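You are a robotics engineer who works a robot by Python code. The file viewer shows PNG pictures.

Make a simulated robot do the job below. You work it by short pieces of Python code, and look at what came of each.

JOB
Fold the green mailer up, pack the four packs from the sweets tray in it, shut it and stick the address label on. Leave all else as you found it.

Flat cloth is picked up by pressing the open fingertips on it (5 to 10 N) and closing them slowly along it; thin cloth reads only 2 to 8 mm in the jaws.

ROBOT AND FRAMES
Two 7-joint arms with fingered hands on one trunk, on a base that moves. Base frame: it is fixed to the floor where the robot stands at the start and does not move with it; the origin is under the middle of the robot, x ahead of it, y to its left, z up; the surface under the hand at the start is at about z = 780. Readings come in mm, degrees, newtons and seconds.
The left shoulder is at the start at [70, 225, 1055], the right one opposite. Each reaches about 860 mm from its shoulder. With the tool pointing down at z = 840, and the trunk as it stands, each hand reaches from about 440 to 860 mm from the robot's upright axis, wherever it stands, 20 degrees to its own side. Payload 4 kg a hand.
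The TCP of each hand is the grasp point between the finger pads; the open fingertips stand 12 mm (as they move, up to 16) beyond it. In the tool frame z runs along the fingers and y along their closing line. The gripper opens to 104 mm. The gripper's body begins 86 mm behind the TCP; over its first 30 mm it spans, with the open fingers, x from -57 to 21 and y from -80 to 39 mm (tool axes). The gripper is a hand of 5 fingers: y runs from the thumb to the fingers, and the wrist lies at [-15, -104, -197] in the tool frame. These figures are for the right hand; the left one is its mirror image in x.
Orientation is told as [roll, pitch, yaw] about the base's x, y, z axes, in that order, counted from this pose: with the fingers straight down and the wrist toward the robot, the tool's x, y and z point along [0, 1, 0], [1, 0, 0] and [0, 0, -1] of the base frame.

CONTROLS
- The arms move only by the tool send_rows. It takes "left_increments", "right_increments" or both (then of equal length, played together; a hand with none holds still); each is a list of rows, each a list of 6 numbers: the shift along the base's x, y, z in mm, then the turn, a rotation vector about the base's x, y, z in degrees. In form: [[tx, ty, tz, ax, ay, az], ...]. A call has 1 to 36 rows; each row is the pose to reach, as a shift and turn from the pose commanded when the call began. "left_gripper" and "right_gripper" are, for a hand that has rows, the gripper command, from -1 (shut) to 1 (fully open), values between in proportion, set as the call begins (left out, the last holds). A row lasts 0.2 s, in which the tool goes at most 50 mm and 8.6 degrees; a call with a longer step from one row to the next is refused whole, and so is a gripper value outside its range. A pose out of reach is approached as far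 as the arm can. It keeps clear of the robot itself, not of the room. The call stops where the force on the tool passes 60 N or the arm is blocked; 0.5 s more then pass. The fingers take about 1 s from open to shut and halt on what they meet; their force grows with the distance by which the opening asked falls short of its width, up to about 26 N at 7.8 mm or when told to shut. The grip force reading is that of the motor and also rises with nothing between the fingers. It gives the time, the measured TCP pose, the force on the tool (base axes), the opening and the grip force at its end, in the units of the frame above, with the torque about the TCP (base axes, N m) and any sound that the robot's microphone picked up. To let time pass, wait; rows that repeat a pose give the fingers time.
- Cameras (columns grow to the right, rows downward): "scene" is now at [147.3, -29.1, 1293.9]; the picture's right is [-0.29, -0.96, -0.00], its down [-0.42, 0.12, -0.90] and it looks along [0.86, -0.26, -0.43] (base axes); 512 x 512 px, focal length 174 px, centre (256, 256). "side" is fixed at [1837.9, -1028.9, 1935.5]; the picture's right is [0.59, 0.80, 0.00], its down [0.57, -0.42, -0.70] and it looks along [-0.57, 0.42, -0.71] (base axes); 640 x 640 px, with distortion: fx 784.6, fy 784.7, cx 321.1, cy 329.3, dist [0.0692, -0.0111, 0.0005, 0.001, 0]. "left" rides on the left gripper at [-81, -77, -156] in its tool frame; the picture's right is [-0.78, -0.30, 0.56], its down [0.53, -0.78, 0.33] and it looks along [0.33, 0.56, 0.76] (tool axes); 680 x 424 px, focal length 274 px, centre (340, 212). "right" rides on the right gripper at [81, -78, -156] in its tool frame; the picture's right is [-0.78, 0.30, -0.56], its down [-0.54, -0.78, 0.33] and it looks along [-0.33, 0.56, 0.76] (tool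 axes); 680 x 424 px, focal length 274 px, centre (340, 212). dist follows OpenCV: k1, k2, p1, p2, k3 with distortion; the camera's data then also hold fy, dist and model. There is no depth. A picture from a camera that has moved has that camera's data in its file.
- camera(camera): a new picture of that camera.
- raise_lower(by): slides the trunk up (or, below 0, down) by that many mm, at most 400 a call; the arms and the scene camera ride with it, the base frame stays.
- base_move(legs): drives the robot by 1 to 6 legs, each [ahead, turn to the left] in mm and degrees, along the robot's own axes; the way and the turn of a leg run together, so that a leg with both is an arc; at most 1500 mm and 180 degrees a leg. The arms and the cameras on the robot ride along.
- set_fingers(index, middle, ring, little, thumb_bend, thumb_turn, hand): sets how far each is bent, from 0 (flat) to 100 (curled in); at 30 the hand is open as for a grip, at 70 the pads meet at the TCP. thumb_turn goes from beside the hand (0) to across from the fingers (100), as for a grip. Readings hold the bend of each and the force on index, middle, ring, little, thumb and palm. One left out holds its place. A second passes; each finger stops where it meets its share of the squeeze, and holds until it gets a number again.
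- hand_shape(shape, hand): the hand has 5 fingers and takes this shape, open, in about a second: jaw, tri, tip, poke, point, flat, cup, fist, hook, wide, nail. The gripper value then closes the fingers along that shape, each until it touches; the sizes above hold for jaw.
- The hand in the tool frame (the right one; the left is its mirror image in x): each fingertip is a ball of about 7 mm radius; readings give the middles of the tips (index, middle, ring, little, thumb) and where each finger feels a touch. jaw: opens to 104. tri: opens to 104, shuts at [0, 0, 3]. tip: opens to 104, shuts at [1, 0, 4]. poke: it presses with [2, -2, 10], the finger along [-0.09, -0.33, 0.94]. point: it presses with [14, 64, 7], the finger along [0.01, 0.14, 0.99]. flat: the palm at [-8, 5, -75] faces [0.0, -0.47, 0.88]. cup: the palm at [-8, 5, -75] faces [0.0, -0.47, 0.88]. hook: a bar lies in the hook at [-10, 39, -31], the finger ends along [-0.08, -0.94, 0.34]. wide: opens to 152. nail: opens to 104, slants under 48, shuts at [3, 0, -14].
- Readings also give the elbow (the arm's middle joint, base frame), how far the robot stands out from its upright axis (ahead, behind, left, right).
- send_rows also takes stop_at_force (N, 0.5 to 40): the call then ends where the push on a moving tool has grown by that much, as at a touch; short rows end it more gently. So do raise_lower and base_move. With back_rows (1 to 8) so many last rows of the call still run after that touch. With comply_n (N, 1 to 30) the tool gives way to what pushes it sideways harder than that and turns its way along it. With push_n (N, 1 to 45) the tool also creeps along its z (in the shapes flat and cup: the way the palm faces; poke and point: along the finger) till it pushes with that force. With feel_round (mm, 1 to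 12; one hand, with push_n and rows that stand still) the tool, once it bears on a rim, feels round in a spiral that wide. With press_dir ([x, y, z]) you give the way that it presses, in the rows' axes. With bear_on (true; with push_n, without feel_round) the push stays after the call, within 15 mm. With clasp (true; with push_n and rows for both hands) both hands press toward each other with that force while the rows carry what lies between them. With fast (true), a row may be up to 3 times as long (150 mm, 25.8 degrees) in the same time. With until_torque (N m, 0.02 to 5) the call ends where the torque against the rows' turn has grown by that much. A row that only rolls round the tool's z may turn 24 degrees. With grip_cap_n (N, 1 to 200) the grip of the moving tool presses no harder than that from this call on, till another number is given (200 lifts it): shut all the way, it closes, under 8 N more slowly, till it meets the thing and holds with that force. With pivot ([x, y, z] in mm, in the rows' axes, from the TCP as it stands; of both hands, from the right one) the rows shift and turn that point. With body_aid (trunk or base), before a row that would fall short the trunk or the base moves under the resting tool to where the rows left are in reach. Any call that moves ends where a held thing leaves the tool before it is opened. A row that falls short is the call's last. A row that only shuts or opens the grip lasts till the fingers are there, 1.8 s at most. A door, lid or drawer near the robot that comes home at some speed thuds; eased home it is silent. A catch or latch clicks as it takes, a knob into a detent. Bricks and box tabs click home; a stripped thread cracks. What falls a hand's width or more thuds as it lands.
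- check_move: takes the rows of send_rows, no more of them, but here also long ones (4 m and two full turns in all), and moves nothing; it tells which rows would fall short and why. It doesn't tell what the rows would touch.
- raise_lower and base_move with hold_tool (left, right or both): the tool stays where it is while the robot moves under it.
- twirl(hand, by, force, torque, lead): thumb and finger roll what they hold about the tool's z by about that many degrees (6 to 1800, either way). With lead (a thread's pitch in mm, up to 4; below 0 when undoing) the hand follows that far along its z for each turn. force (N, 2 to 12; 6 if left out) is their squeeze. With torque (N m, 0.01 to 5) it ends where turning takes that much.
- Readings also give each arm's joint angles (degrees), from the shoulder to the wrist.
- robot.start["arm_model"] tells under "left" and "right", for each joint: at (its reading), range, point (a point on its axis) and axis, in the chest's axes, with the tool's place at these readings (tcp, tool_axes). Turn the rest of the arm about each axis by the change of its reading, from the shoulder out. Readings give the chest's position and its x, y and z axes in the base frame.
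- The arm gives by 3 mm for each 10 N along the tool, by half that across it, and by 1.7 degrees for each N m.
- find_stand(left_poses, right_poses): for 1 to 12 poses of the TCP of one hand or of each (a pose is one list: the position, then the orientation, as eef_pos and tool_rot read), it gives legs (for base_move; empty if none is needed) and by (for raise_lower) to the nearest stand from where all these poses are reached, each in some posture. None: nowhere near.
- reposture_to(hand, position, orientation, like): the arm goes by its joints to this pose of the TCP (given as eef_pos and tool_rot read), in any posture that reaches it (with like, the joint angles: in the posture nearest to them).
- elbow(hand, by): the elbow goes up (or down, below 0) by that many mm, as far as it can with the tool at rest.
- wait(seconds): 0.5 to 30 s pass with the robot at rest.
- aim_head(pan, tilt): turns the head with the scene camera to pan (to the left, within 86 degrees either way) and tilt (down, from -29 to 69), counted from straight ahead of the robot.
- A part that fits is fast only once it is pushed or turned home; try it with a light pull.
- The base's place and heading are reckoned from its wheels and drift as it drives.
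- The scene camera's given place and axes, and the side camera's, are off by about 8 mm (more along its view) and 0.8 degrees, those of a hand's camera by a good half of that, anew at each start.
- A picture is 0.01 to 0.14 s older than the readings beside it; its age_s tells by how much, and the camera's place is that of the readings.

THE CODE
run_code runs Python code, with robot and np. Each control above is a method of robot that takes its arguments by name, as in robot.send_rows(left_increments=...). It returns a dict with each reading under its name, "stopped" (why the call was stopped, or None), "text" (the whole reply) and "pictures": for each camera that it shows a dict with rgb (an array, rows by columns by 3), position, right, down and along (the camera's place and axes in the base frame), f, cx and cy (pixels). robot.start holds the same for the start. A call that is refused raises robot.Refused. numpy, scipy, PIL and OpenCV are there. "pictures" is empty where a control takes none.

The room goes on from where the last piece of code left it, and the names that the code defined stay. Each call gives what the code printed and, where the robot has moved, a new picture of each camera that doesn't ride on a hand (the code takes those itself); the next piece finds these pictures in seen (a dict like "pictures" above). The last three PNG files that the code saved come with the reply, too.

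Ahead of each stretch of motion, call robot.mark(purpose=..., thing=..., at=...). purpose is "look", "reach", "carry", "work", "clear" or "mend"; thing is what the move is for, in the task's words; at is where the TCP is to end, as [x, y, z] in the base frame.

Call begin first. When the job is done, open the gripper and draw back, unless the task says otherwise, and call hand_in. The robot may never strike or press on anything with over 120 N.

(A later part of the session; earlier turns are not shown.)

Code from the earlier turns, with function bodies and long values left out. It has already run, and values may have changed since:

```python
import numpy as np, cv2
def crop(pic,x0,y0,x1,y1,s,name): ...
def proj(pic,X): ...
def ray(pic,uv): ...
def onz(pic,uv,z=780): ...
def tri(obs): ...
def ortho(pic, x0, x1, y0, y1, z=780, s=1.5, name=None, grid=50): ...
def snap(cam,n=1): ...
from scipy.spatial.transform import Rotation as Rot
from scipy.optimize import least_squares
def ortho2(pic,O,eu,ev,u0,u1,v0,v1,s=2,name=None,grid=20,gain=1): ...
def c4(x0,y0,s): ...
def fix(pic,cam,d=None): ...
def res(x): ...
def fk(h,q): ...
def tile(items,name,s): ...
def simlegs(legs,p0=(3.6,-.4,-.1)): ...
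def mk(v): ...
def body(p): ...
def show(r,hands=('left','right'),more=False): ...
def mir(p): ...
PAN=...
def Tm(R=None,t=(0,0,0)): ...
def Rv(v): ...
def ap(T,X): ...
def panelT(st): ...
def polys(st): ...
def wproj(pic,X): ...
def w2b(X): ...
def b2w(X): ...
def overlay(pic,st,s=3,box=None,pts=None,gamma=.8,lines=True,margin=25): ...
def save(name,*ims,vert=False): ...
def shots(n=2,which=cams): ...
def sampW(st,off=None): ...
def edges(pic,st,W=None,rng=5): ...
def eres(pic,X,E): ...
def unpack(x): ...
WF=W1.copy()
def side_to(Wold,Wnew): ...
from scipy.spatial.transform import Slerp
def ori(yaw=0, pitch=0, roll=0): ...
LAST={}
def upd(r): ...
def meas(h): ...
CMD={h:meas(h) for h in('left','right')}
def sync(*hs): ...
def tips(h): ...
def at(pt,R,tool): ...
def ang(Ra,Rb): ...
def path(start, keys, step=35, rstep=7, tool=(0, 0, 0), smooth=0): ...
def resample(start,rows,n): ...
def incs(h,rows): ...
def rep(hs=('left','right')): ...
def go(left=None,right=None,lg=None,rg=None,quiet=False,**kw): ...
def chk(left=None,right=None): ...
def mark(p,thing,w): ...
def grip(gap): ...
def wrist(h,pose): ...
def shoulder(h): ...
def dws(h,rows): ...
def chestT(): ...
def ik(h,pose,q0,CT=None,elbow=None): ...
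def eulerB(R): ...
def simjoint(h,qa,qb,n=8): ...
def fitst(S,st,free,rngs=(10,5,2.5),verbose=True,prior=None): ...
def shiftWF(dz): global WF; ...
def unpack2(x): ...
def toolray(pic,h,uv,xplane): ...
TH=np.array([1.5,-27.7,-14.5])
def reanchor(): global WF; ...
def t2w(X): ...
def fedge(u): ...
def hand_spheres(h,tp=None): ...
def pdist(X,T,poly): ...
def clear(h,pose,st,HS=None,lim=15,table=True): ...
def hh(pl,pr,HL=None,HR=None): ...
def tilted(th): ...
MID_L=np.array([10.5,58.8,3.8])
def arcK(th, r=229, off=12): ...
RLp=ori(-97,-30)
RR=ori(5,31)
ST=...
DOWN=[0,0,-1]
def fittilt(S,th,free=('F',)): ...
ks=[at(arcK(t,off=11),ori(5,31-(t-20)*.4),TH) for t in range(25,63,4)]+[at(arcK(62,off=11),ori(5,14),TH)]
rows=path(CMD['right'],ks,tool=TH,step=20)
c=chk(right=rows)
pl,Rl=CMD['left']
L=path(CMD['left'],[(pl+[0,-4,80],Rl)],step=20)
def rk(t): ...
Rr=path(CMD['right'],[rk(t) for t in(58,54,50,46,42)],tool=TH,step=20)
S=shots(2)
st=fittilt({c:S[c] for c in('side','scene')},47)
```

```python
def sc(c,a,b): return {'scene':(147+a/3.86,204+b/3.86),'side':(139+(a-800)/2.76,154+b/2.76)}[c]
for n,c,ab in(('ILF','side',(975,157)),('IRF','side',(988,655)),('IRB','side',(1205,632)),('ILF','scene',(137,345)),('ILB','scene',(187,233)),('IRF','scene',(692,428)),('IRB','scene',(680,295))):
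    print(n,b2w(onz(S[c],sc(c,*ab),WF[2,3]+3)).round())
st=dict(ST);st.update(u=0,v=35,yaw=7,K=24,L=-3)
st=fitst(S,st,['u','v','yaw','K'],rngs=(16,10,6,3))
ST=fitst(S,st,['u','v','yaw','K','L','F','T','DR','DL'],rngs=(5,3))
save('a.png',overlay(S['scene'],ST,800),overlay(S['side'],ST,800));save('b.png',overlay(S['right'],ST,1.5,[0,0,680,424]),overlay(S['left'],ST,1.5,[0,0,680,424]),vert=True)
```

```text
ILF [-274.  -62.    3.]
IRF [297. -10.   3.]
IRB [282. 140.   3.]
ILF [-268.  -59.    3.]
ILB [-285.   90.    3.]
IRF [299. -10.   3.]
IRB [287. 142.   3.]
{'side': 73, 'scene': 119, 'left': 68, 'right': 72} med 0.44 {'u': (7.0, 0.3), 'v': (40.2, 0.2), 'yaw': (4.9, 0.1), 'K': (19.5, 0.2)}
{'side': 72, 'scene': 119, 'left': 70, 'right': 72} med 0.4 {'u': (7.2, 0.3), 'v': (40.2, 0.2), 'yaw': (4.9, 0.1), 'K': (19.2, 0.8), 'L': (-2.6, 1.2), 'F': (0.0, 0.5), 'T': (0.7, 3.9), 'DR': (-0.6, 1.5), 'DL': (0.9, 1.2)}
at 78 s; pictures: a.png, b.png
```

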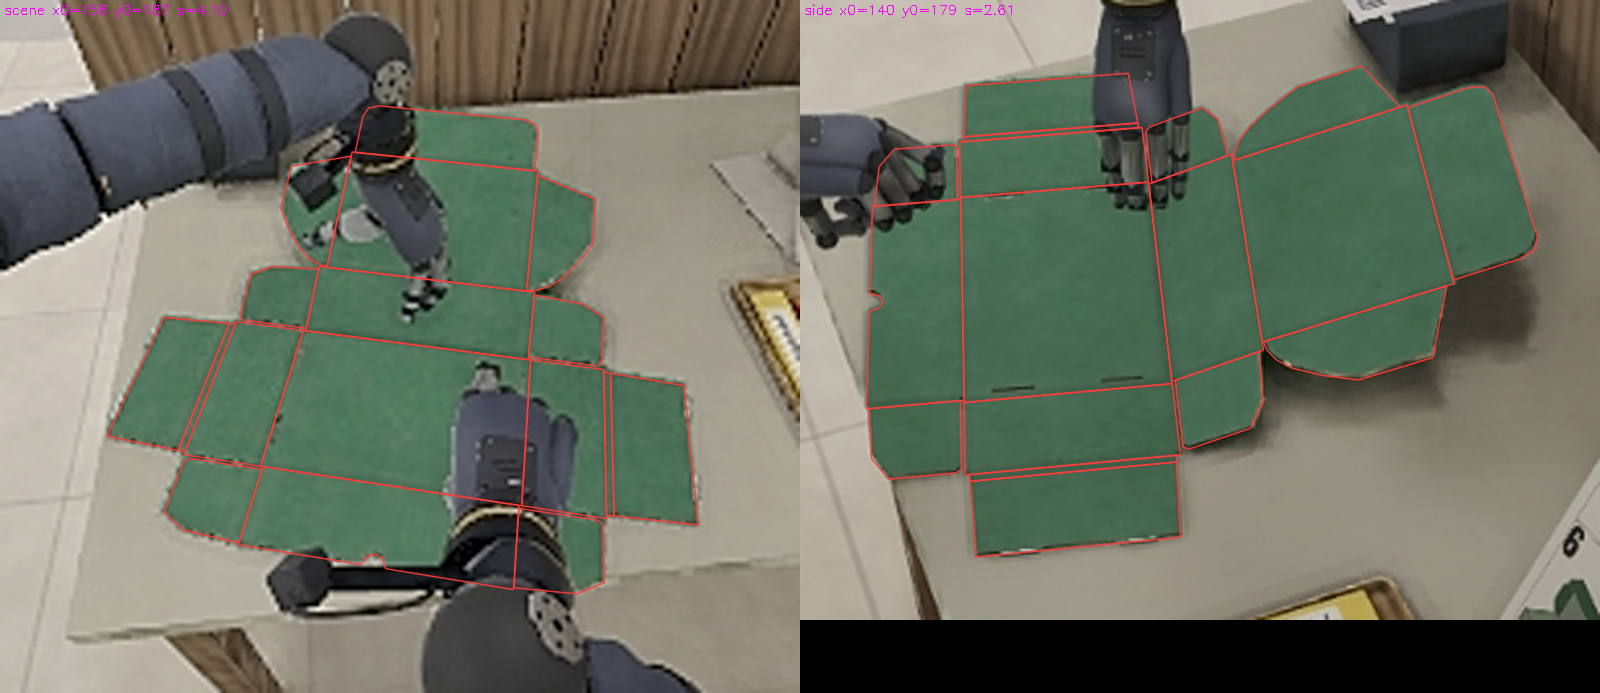

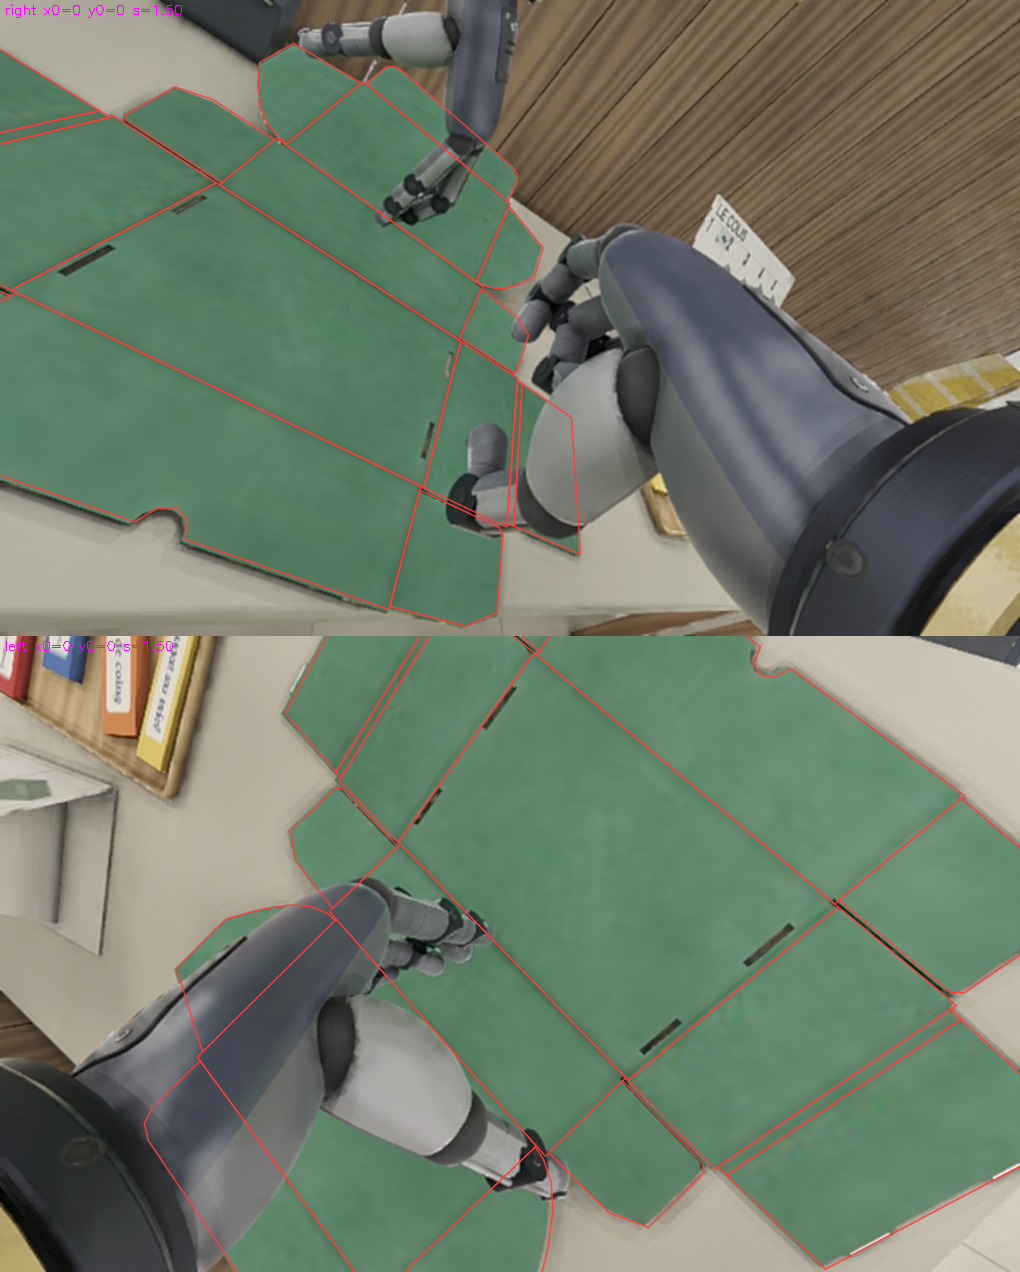

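```python
reanchor();ST.update(F=0.,T=0.,DR=0.,DL=0.)
def unit(a): a=np.array(a,float);return a/np.linalg.norm(a)
def frame(dt,nt,dw,nw):
    def B(d,n): d=unit(d);n=unit(np.array(n)-d*(d@np.array(n)));return np.stack([d,n,np.cross(d,n)],1)
    return B(dw,nw)@B(dt,nt).T
IXO=np.array([0.8,57.9,3.]);IXD=unit([-.1,.31,.95]);IXN=np.array([0,-.95,.31])
TPO=[[0.8,57.9,3.0],[-9.1,-4.5,-46.1],[-25.6,-6.8,-52.3],[-37.2,-9.5,-57.4],[-0.4,-59.0,1.6]];HSO=hand_spheres('right',TPO)
def lidpose(th,r,thh,d,ins=32,extra=0):
    a=np.radians(th);n=np.array([0,-np.sin(a),np.cos(a)]);e=np.array([0,np.cos(a),np.sin(a)]);d=unit(d)
    E=np.array([184,82,3.])+r*e-n*(11+extra+max(0,(d@n)*ins));b=np.radians(thh)
    return at(E+ins*d,frame(IXD,IXN,d,[0,-np.sin(b),np.cos(b)]),IXO)
KP=[(18,182,58,(-.88,.32,-.34)),(35,180,64,(-.92,.24,-.29)),(60,175,75,(-.97,.08,-.2)),(90,168,90,(-.97,-.05,-.22)),(115,165,100,(-.96,-.02,-.27)),(135,165,110,(-.94,.05,-.33))]
def lp(th,**k):
    t=[x[0] for x in KP];f=lambda j:np.interp(th,t,[x[j] for x in KP]);return lidpose(th,f(1),f(2),[np.interp(th,t,[x[3][i] for x in KP]) for i in range(3)],**k)
PLh=at((-35,-48,10),ori(-20,-8),MID_L)
print(shoulder('left'),shoulder('right'),dws('left',[PLh]))
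for th in(18,35,60,90,115,135):
    st=dict(ST);st.update(K=th,L=0);pose=lp(th);print(th,pose[0].round(),wrist('right',pose).round(),dws('right',[pose]),clear('right',pose,st,HSO,lim=12),hh(PLh,pose,None,HSO))
for K,Lh in((110,15),(125,15),(125,22),(135,15)):
    st=dict(ST);st.update(K=K,L=Lh);print(K,Lh,{k:v for k,v in clear('left',PLh,st,lim=20,table=False).items() if k[1] not in('B','F')})
pre=lp(18,ins=-25,extra=8);ins0=lp(18,extra=7)
p,R=CMD['right']
mid=(np.array([215,60,170.]),Slerp([0,1],Rot.from_matrix([R,pre[1]]))(.7).as_matrix())
Rr=path(CMD['right'],[mid,(pre[0]+[10,-5,25],pre[1]),pre],smooth=25,rstep=8);print(ang(R,pre[1]),len(Rr),[min(list(clear('right',q,ST,HSO).values())+[15]) for q in Rr])
chk(right=Rr+[ins0]+[lp(t) for t in range(20,136,10)])
```

```text
[-142.94487726 -461.72132283  445.07773111] [ 302.57331181 -398.45617753  445.03273111] [365]
18 [150. 218.  65.] [330.  99. 124.] [593] {('middle', 'DR'): -6, ('ring', 'DR'): 0, ('index', 'DR'): 1, ('middle_tip', 'DR'): 4, ('ring_tip', 'DR'): 4, ('index_tip', 'DR'): 7, ('palm', 'table'): 10} (258, 'middle', 'thumb_tip')
35 [156. 190. 111.] [350.  89. 155.] [569] {('middle', 'DR'): -1, ('ring', 'DR'): 2, ('index', 'DR'): 2, ('index_tip', 'DR'): 7, ('middle_tip', 'DR'): 11} (249, 'palm', 'thumb_tip')
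60 [166. 127. 157.] [380.  64. 174.] [541] {('index', 'DR'): 3, ('middle', 'DR'): 4, ('ring', 'DR'): 6, ('index_tip', 'DR'): 6} (229, 'palm', 'thumb_tip')
90 [176.  40. 166.] [398.  13. 179.] [499] {('index_tip', 'DR'): 1, ('index', 'DR'): 4, ('middle', 'DR'): 6, ('ring', 'DR'): 11} (210, 'palm', 'thumb_tip')
115 [177. -27. 145.] [398. -54. 163.] [456] {('index_tip', 'DR'): 1, ('index', 'DR'): 6, ('middle', 'DR'): 7} (182, 'palm', 'index_tip')
135 [178. -72. 108.] [ 397. -107.  135.] [436] {('index_tip', 'DR'): 1, ('index', 'DR'): 7, ('middle', 'DR'): 8} (160, 'palm', 'index_tip')
110 15 {}
125 15 {('wrist', 'T'): -23, ('palm', 'T'): 13, ('palm', 'L'): 15, ('camera', 'T'): 18}
125 22 {('wrist', 'T'): -42, ('palm', 'T'): -10, ('palm', 'L'): -4, ('camera', 'T'): 1, ('ring', 'L'): 12, ('little', 'L'): 12, ('middle', 'L'): 13, ('palm', 'DL'): 13, ('wrist', 'L'): 14, ('index', 'L'): 19, ('thumb', 'T'): 19}
135 15 {('wrist', 'T'): -24, ('palm', 'T'): -22, ('palm', 'L'): -20, ('ring', 'L'): -6, ('little', 'L'): -6, ('middle', 'L'): -5, ('thumb', 'T'): -3, ('thumb', 'L'): 0, ('index', 'L'): 0, ('palm', 'DL'): 8, ('camera', 'T'): 9, ('wrist', 'L'): 12}
95.46271657300863 14 [15, 15, 15, 15, 15, 15, 15, 15, 15, 15, 15, 15, 15, 11]
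check: every row is in reach
right fingertips at the last pose, as now bent (base frame): [[847.0, -569.0, 910.0], [877.0, -604.0, 904.0], [889.0, -607.0, 891.0], [899.0, -607.0, 883.0], [840.0, -623.0, 899.0]]
at 78 s; pictures: scene, side
```

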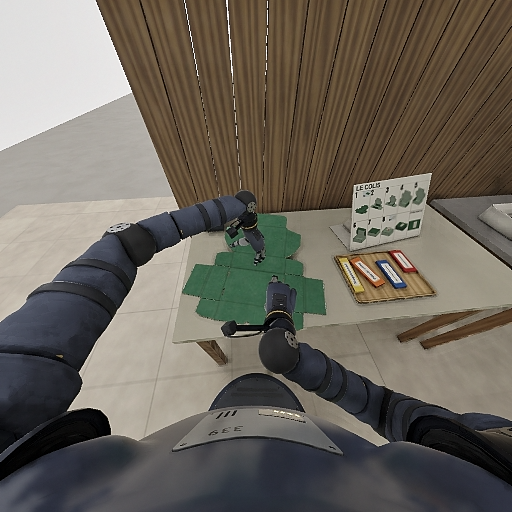

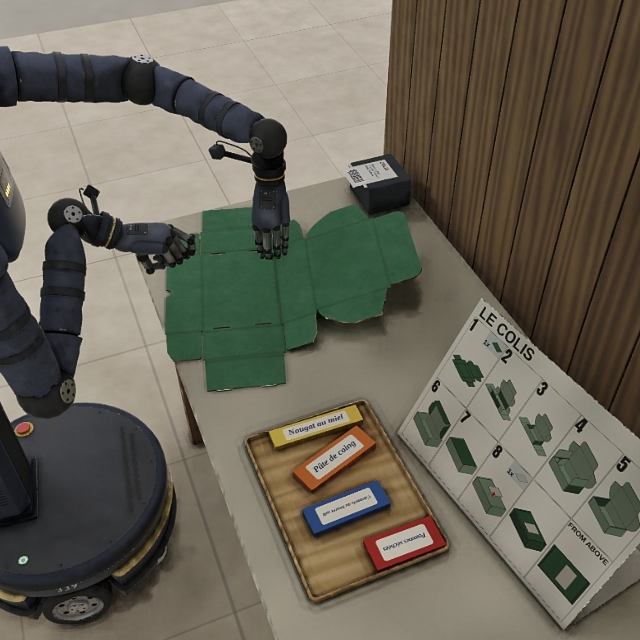

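```python
HL=hand_spheres('left');res=[]
sts=[dict(ST,K=K,L=Lh) for K,Lh in((128,18),(120,20))]
def minclear(h,pose,st,HS,keys):
    N,C,r=HS;X=pose[0]+C@pose[1].T;T=panelT(st);return min((pdist(X,T[k],PAN[k][3])-r).min() for k in keys)
for yaw in(-30,-45,-60,-75,-90):
    for u in(-50,-75,-100):
        for v in(-45,-58):
            for roll in(0,12,25):
                pose=at((u,v,10),ori(yaw,0,roll),MID_L)
                res.append((round(min(minclear('left',pose,s_,HL,('L','T','DL','KL','K')) for s_ in sts)),yaw,u,v,roll))
res.sort(reverse=True);print([r_ for r_ in res if r_[2]==-50][:8]);print([r_ for r_ in res if r_[2]==-75][:8]);print(res[:8])
```

```text
[(18, -30, -50, -58, 25), (13, -45, -50, -58, 25), (9, -60, -50, -58, 25), (8, -30, -50, -45, 25), (4, -75, -50, -58, 25), (2, -45, -50, -45, 25), (1, -60, -50, -45, 25), (-1, -60, -50, -58, 12)]
[(18, -30, -75, -58, 25), (17, -45, -75, -58, 25), (14, -60, -75, -58, 25), (8, -30, -75, -45, 25), (8, -45, -75, -58, 12), (7, -45, -75, -45, 25), (7, -60, -75, -45, 25), (5, -75, -75, -58, 25)]
[(20, -30, -100, -58, 25), (19, -45, -100, -58, 25), (18, -30, -50, -58, 25), (18, -30, -75, -58, 25), (17, -45, -75, -58, 25), (15, -30, -100, -58, 0), (14, -60, -75, -58, 25), (14, -60, -100, -58, 25)]
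at 78 s; pictures: none, as the robot has not moved
```

```python
IX_L=np.array([-5.9,57.9,2.6]);RLh=ori(-35,-4,20)
PLh=at((-66,-56,10),RLh,IX_L);print([round(minclear('left',PLh,s_,HL,('L','T','DL','KL','K'))) for s_ in sts],(PLh[0]+np.array(LAST['left_fingertips'])@RLh.T).round(),clear('left',PLh,ST,HL,lim=8))
KP=[(18,186,48,(-.92,.22,-.33)),(35,184,56,(-.94,.18,-.28)),(60,178,72,(-.97,.06,-.2)),(90,168,90,(-.97,-.05,-.22)),(115,165,100,(-.96,-.02,-.27)),(135,165,110,(-.94,.05,-.33))]
def ins_(t): return float(np.interp(t,[18,45,75],[22,26,34]))
for th in(18,35,60):
    pose=lp(th,ins=ins_(th));print(th,dws('right',[pose]),clear('right',pose,dict(ST,K=th,L=0),HSO,lim=10))
pre=lp(17,ins=-22,extra=6);ins0=lp(17,ins=22,extra=5)
p,R=CMD['right']
mid=(np.array([205,70,170.]),Slerp([0,1],Rot.from_matrix([R,pre[1]]))(.7).as_matrix())
Rr=path(CMD['right'],[mid,(pre[0]+[12,-5,30],pre[1]),pre],smooth=22,rstep=8)
L=path(CMD['left'],[at((-66,-50,45),RLh,IX_L),at((-66,-56,15),RLh,IX_L)],tool=IX_L,smooth=20)
L2=resample(CMD['left'],L,len(Rr));print([min(list(clear('right',q,ST,HSO).values())+[15]) for q in Rr],[hh(a,b,None,HSO)[0] for a,b in zip(L2,Rr)])
c=chk(L2+[L2[-1]]*12,Rr+[ins0]+[lp(t,ins=ins_(t)) for t in range(25,136,11)])
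if 'every row' in c['text']:
    mark('reach','back wall of the green mailer',pre[0])
    go(L,Rr,rg=1)
    S=shots(1);ST=fitst(S,ST,['u','v','yaw','K','L'])
    save('a.png',overlay(S['right'],ST,1.5,[0,0,680,424]),overlay(S['left'],ST,1.5,[0,0,680,424]),vert=True)
    print(tips('left').round(1),tips('right').round(1),b2w(LAST['right_elbow']))
```

```text
[-14, 19] [[ -66.  -56.   10.]
 [ -79.  -46.   14.]
 [ -90.  -36.   24.]
 [ -97.  -33.   47.]
 [-135. -150.   20.]] {('index_tip', 'B'): 0, ('index_tip', 'table'): 3, ('middle_tip', 'B'): 4, ('middle_tip', 'table'): 7}
18 [603] {('index', 'DR'): 2, ('index_tip', 'DR'): 3, ('ring', 'DR'): 6, ('middle', 'DR'): 7}
35 [575] {('index', 'DR'): 2, ('index_tip', 'DR'): 5, ('ring', 'DR'): 7, ('middle', 'DR'): 7}
60 [542] {('index', 'DR'): 3, ('index_tip', 'DR'): 5, ('middle', 'DR'): 6, ('ring', 'DR'): 7}
[15, 15, 15, 15, 15, 15, 15, 15, 15, 15, 15, 15, 15, 15, 15] [91, 94, 108, 127, 137, 143, 155, 175, 198, 222, 245, 270, 298, 325, 331]
check: every row is in reach
left fingertips at the last pose, as now bent (base frame): [[622.0, -467.0, 793.0], [616.0, -452.0, 798.0], [611.0, -438.0, 808.0], [606.0, -432.0, 831.0], [515.0, -515.0, 804.0]]
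right fingertips at the last pose, as now bent (base frame): [[840.0, -577.0, 900.0], [870.0, -612.0, 895.0], [883.0, -614.0, 882.0], [893.0, -615.0, 874.0], [834.0, -631.0, 888.0]]
t 81.3 stopped: None
  ! left joints allow a turn about the tool's z of: [240.0, -120.0]
  ! right joints allow a turn about the tool's z of: [40.0, -40.0]
  left tcp [-100.2 -100.5   20.9] err [ 1.5  0.8 -2.4] 0.4 F [ 0.2  0.7 -0.1] gap 98.7 fing [0.0, 0.1, 0.1, 0.1, 0.0, 0.0] q [46, 46, -88, 123, 11, -68, 40]
  right tcp [205.  216.2  76.2] err [ 2.2 -1.2 -0.7] 0.4 F [ 0.3  0.7 -0.6] gap 94.1 fing [0.1, 0.0, 0.0, 0.0, 0.1, 0.1] q [36, 14, 7, 45, 72, -63, 37]
{'side': 65, 'scene': 107, 'left': 18, 'right': 38} med 0.45 {'u': (-0.7, 0.4), 'v': (-0.2, 0.3), 'yaw': (-0.0, 0.1), 'K': (18.5, 0.8), 'L': (-1.7, 1.5)}
[[ -64.4  -55.3   12.6]
 [ -77.7  -45.    17.1]
 [ -88.4  -35.6   26.5]
 [ -94.9  -31.9   50.1]
 [-133.4 -149.2   22.6]] [[204.7 257.5  42. ]
 [252.1 204.8  74.4]
 [260.  193.3  64.4]
 [265.9 184.2  57.4]
 [199.8 171.  113.9]] [ 354.47689142 -186.19186603  199.47623111]
at 83 s; pictures: scene, side, a.png
```

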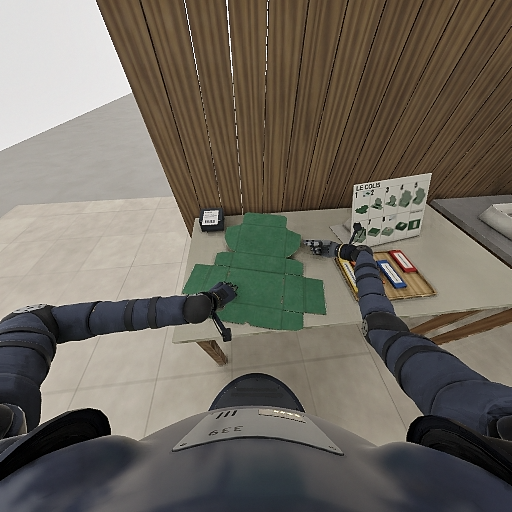

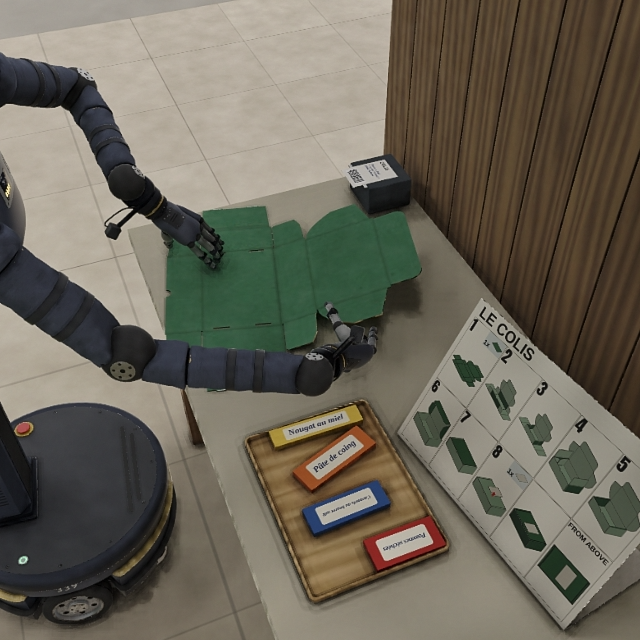

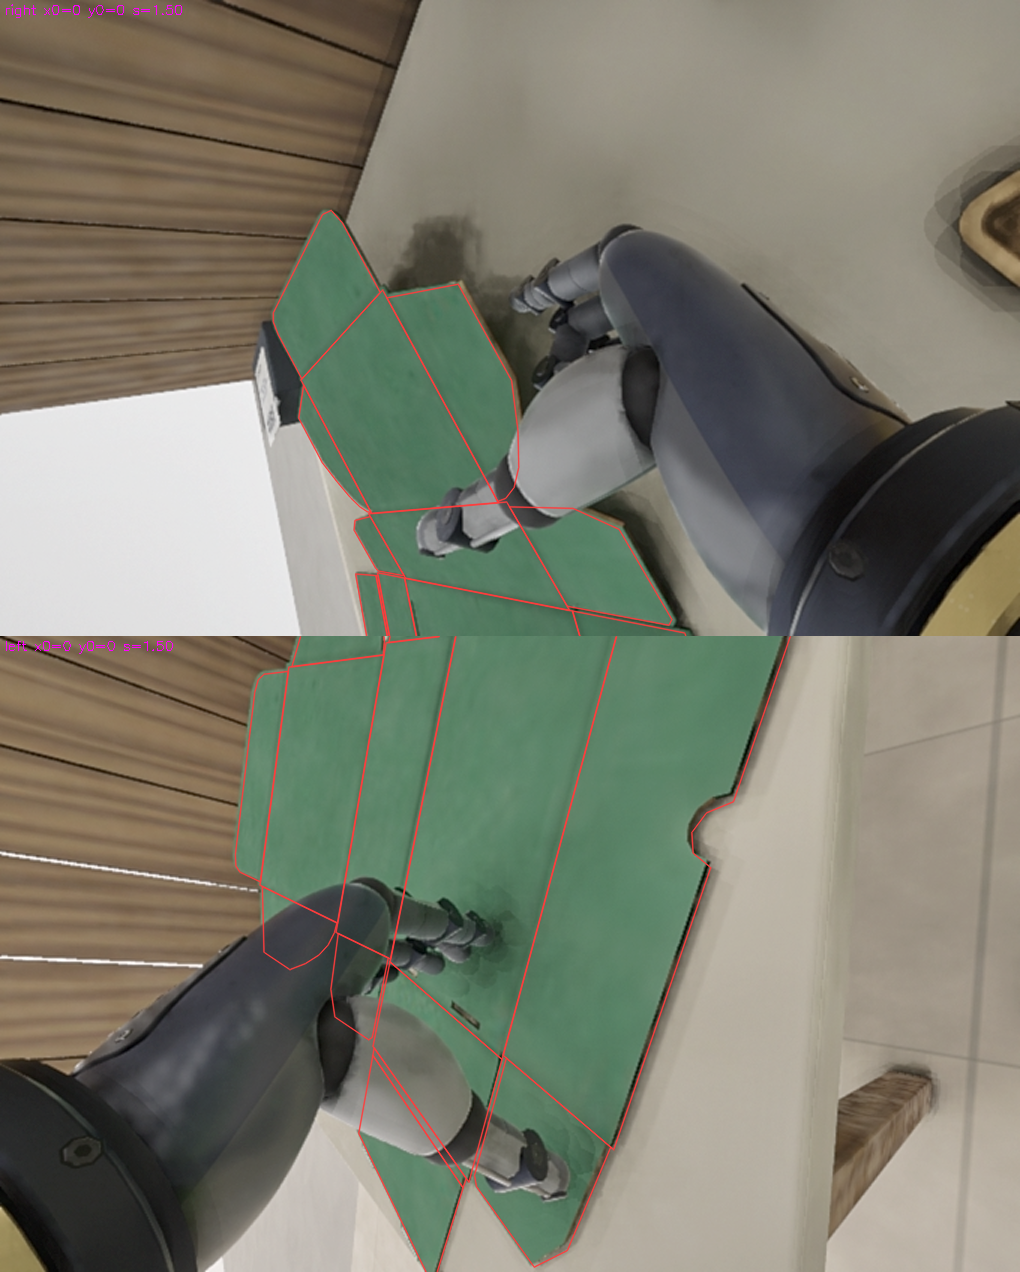

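```python
mark('work','back wall of the green mailer',lp(125,ins=34)[0])
go([CMD['left']]*5,push_n=18,bear_on=True,press_dir=DOWN);print(tips('left').round(1))
rows=path(CMD['right'],[ins0]+[lp(t,ins=ins_(t)) for t in range(22,68,5)],tool=IXO,step=18,smooth=4)
go(right=rows)
S=shots(1);ST=fitst(S,dict(ST,K=62,L=5,DR=3),['K','L','DR'],rngs=(14,8,4));ST=fitst(S,ST,['u','v','yaw','K','L','DR'],rngs=(4,3))
save('a.png',overlay(S['scene'],ST,800),overlay(S['side'],ST,800));save('b.png',overlay(S['right'],ST,1.5,[0,0,680,424]))
```

```text
t 84.5 stopped: None
  ! left_mean force: [-3.26, -2.48, 10.79]
  ! left_touch: [[-8.4, 64.8, 7.1], -, -, -, -]
  ! right_mean force: [-0.08, 0.05, 0.12]
  ! left joints allow a turn about the tool's z of: [240.0, -120.0]
  left tcp [ -99.3 -100.6   13.3] err [0. 0. 0.] 0.0 F [-2.6 -5.3 16.1] gap 95.8 fing [16.3, 0.0, 0.1, 0.0, 0.0, 0.0] q [44, 47, -88, 122, 8, -65, 41]
[[ -63.8  -53.3    8.7]
 [ -76.7  -45.    11.7]
 [ -87.6  -35.9   21.1]
 [ -94.7  -32.9   44.6]
 [-132.7 -149.2   12.7]]
t 87.6 stopped: None
  ! left_touch: [[-9.8, 61.9, 8.3], -, -, -, -]
  ! right_touch: [[4.5, 42.4, -13.5], -, -, -, -]
  ! right joints allow a turn about the tool's z of: [110.0, -70.0]
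  right tcp [171.8 107.4 168.4] err [ 2.6 -0.5  1. ] 0.2 F [-0.1  1.3  0.3] gap 96.0 fing [1.4, 0.1, 0.0, 0.0, 0.0, 0.1] q [22, 14, 9, 76, 86, -74, 23]
{'side': 111, 'scene': 113, 'left': 15, 'right': 69} med 0.54 {'K': (59.3, 0.7), 'L': (7.3, 1.0), 'DR': (3.7, 4.5)}
{'side': 108, 'scene': 114, 'left': 17, 'right': 44} med 0.43 {'u': (-0.4, 0.4), 'v': (0.5, 0.3), 'yaw': (-0.0, 0.1), 'K': (60.3, 0.6), 'L': (6.2, 0.8), 'DR': (1.7, 4.3)}
at 89 s; pictures: scene, side, a.png, b.png
```

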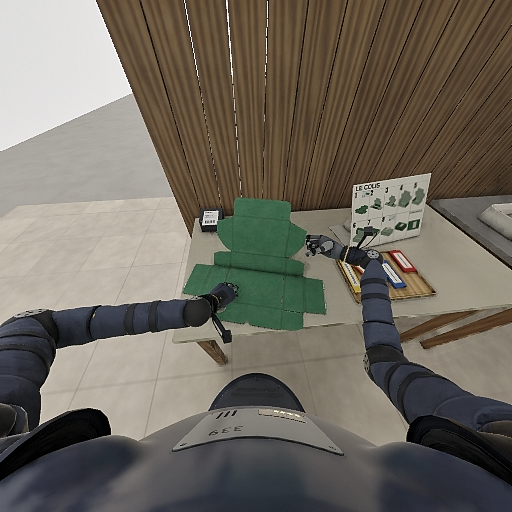

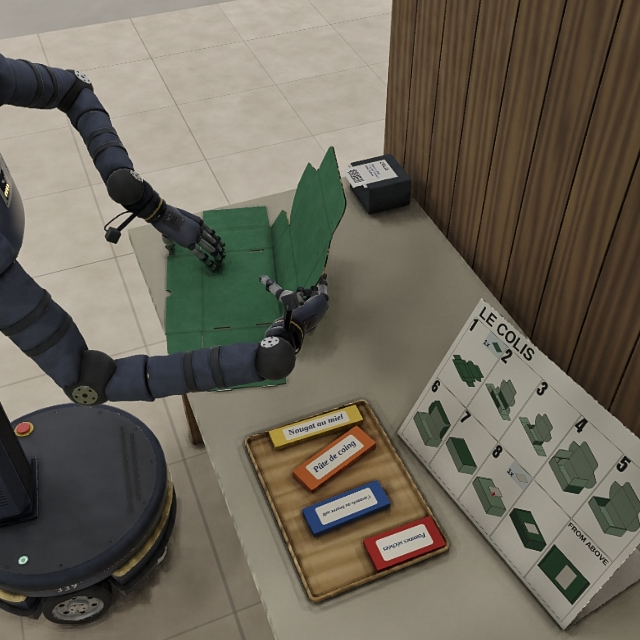

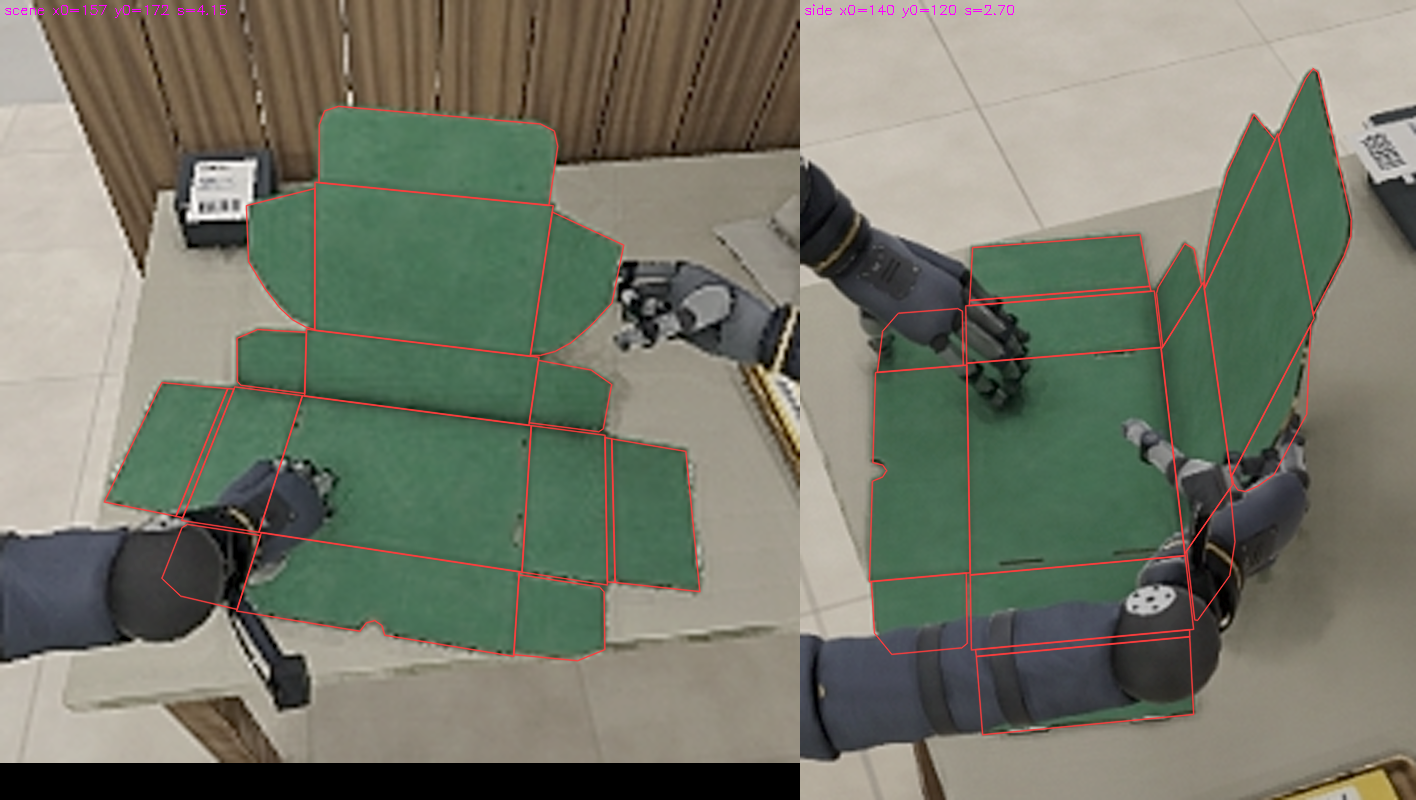

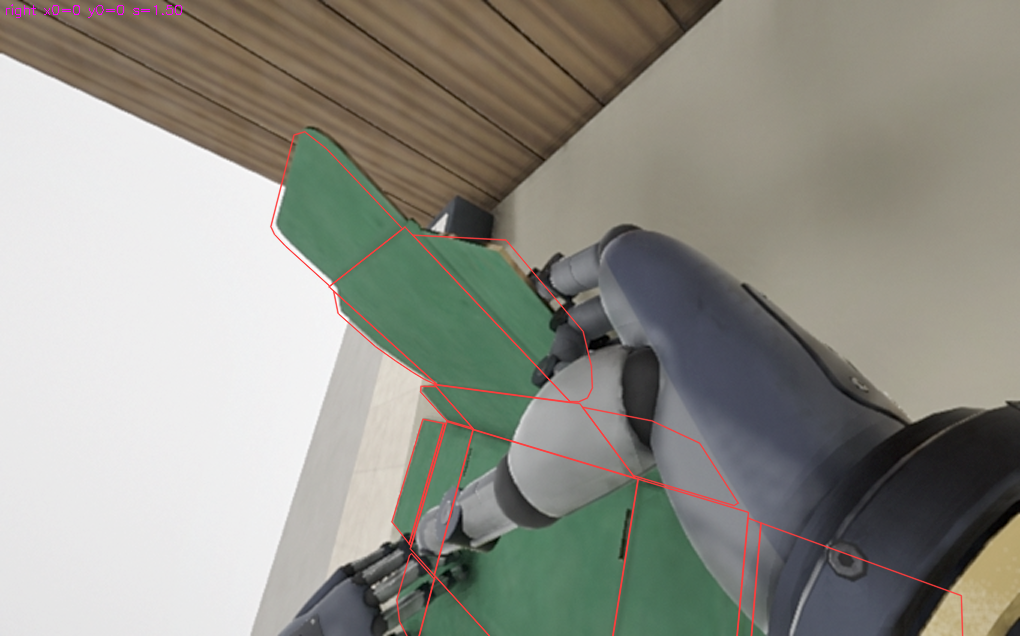

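```python
KP=[(18,186,48,(-.92,.22,-.33)),(60,178,72,(-.97,.06,-.2)),(67,176,76,(-.97,.02,-.2)),(80,172,84,(-.95,-.22,-.18)),(100,166,94,(-.95,-.18,-.22)),(125,162,106,(-.95,-.08,-.29)),(150,160,120,(-.93,.05,-.35))]
def ins_(t): return float(np.interp(t,[18,45,67,80],[22,26,32,40]))
ks=[lp(t,ins=ins_(t)) for t in list(range(70,128,4))+[128]]
rows=path(CMD['right'],ks,tool=IXO,step=18,smooth=4);print(dws('right',rows),clear('right',rows[-1],dict(ST,K=123,L=8,DR=4),HSO,lim=10),hh(meas('left'),rows[-1],None,HSO))
print(round(minclear('left',meas('left'),dict(ST,K=123,L=9),HL,('L','T','DL','KL','K'))))
c=chk(right=rows)
if 'every row' in c['text']:
    go(right=rows)
    S=shots(1);ST=fitst(S,dict(ST,K=122,L=8,DR=4),['K','L'],rngs=(14,8,4));ST=fitst(S,ST,['u','v','yaw','K','L','DR'],rngs=(4,3))
    save('a.png',overlay(S['scene'],ST,800),overlay(S['side'],ST,800));save('b.png',overlay(S['right'],ST,1.5,[0,0,680,424]))
```

```text
[540 550 551 537 524 511 498 486 476 468 462] {('index_tip', 'DR'): 0, ('middle', 'DR'): 2, ('ring', 'DR'): 7, ('index', 'DR'): 9} (195, 'palm', 'index_tip')
40
check: every row is in reach
right fingertips at the last pose, as now bent (base frame): [[833.0, -525.0, 911.0], [879.0, -591.0, 905.0], [891.0, -592.0, 891.0], [901.0, -592.0, 883.0], [828.0, -642.0, 890.0]]
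t 93.9 stopped: None
  ! left_touch: [[-9.8, 60.8, 9.2], -, -, -, -]
  ! right_touch: [[-2.0, 55.3, 5.4], [-9.2, 35.6, -23.4], -, -, -]
  ! right joints allow a turn about the tool's z of: [210.0, -100.0]
  right tcp [177.7 -55.4 121.8] err [ 3.5 -1.9  1.3] 0.2 F [4.2 0.1 1.8] gap 98.0 fing [1.1, 4.9, 0.0, 0.1, 0.1, 0.0] q [-1, 13, 13, 96, 95, -81, -10]
{'side': 80, 'scene': 150, 'left': 17, 'right': 62} med 0.34 {'K': (119.4, 0.2), 'L': (8.9, 0.4)}
{'side': 82, 'scene': 147, 'left': 17, 'right': 61} med 0.28 {'u': (-0.9, 0.5), 'v': (0.1, 0.2), 'yaw': (0.0, 0.1), 'K': (119.2, 0.3), 'L': (9.2, 0.4), 'DR': (4.4, 4.8)}
at 95 s; pictures: scene, side, a.png, b.png
```

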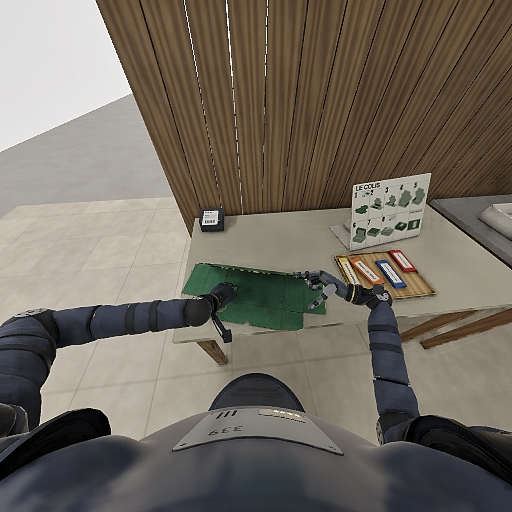

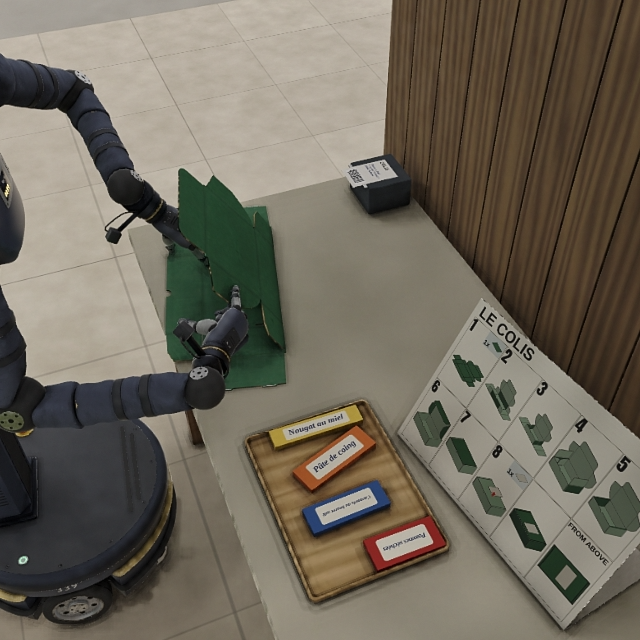

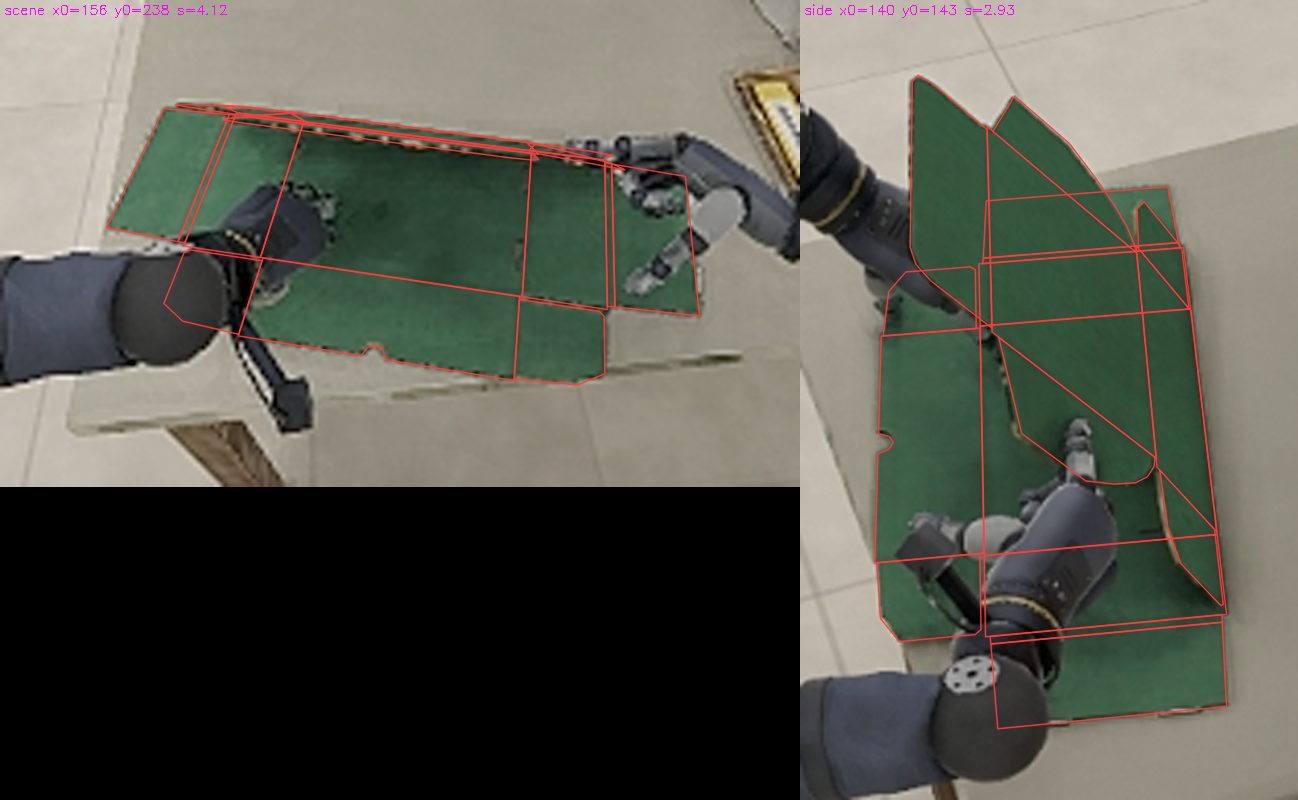

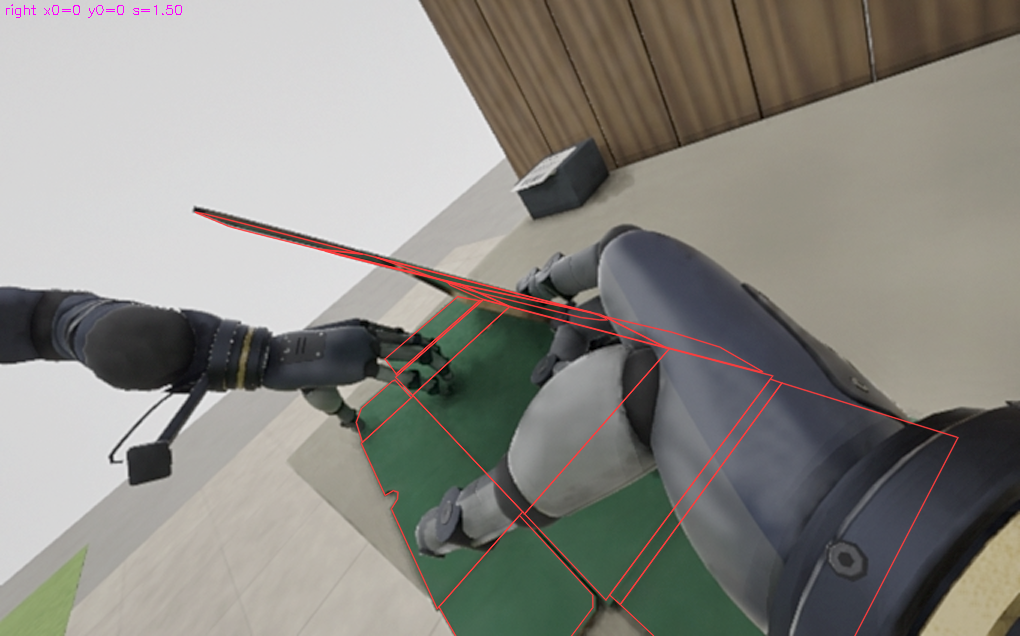

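```python
ks=[lp(t,ins=34) for t in range(124,71,-4)]
go(right=path(CMD['right'],ks,tool=IXO,step=22,smooth=4))
S=shots(1);ST=fitst(S,dict(ST,K=82,L=0,DR=0),['K'],rngs=(30,20,10));ST=fitst(S,ST,['u','v','yaw','K','L','DR'],rngs=(8,4,3))
save('a.png',overlay(S['scene'],ST,800),overlay(S['side'],ST,800));save('b.png',overlay(S['right'],ST,1.5,[0,0,680,424]))
```

```text
t 99.9 stopped: None
  ! left_touch: [[-10.6, 60.8, 9.2], -, -, -, -]
  ! right_touch: [-, [-11.4, 35.3, -22.0], -, -, -]
  ! right joints allow a turn about the tool's z of: [110.0, -60.0]
  right tcp [174.8  89.9 171.8] err [ 1.4 -2.2  1.1] 0.1 F [0.4 0.1 0.5] gap 97.8 fing [0.2, 0.2, 0.0, 0.1, 0.0, 0.1] q [23, 16, 6, 72, 92, -79, 19]
{'side': 108, 'scene': 122, 'left': 15, 'right': 96} med 0.64 {'K': (71.3, 0.1)}
{'side': 109, 'scene': 120, 'left': 17, 'right': 95} med 0.59 {'u': (-0.3, 0.4), 'v': (0.3, 0.3), 'yaw': (-0.1, 0.1), 'K': (70.1, 1.0), 'L': (1.9, 1.3), 'DR': (0.3, 1.6)}
at 101 s; pictures: scene, side, a.png, b.png
```

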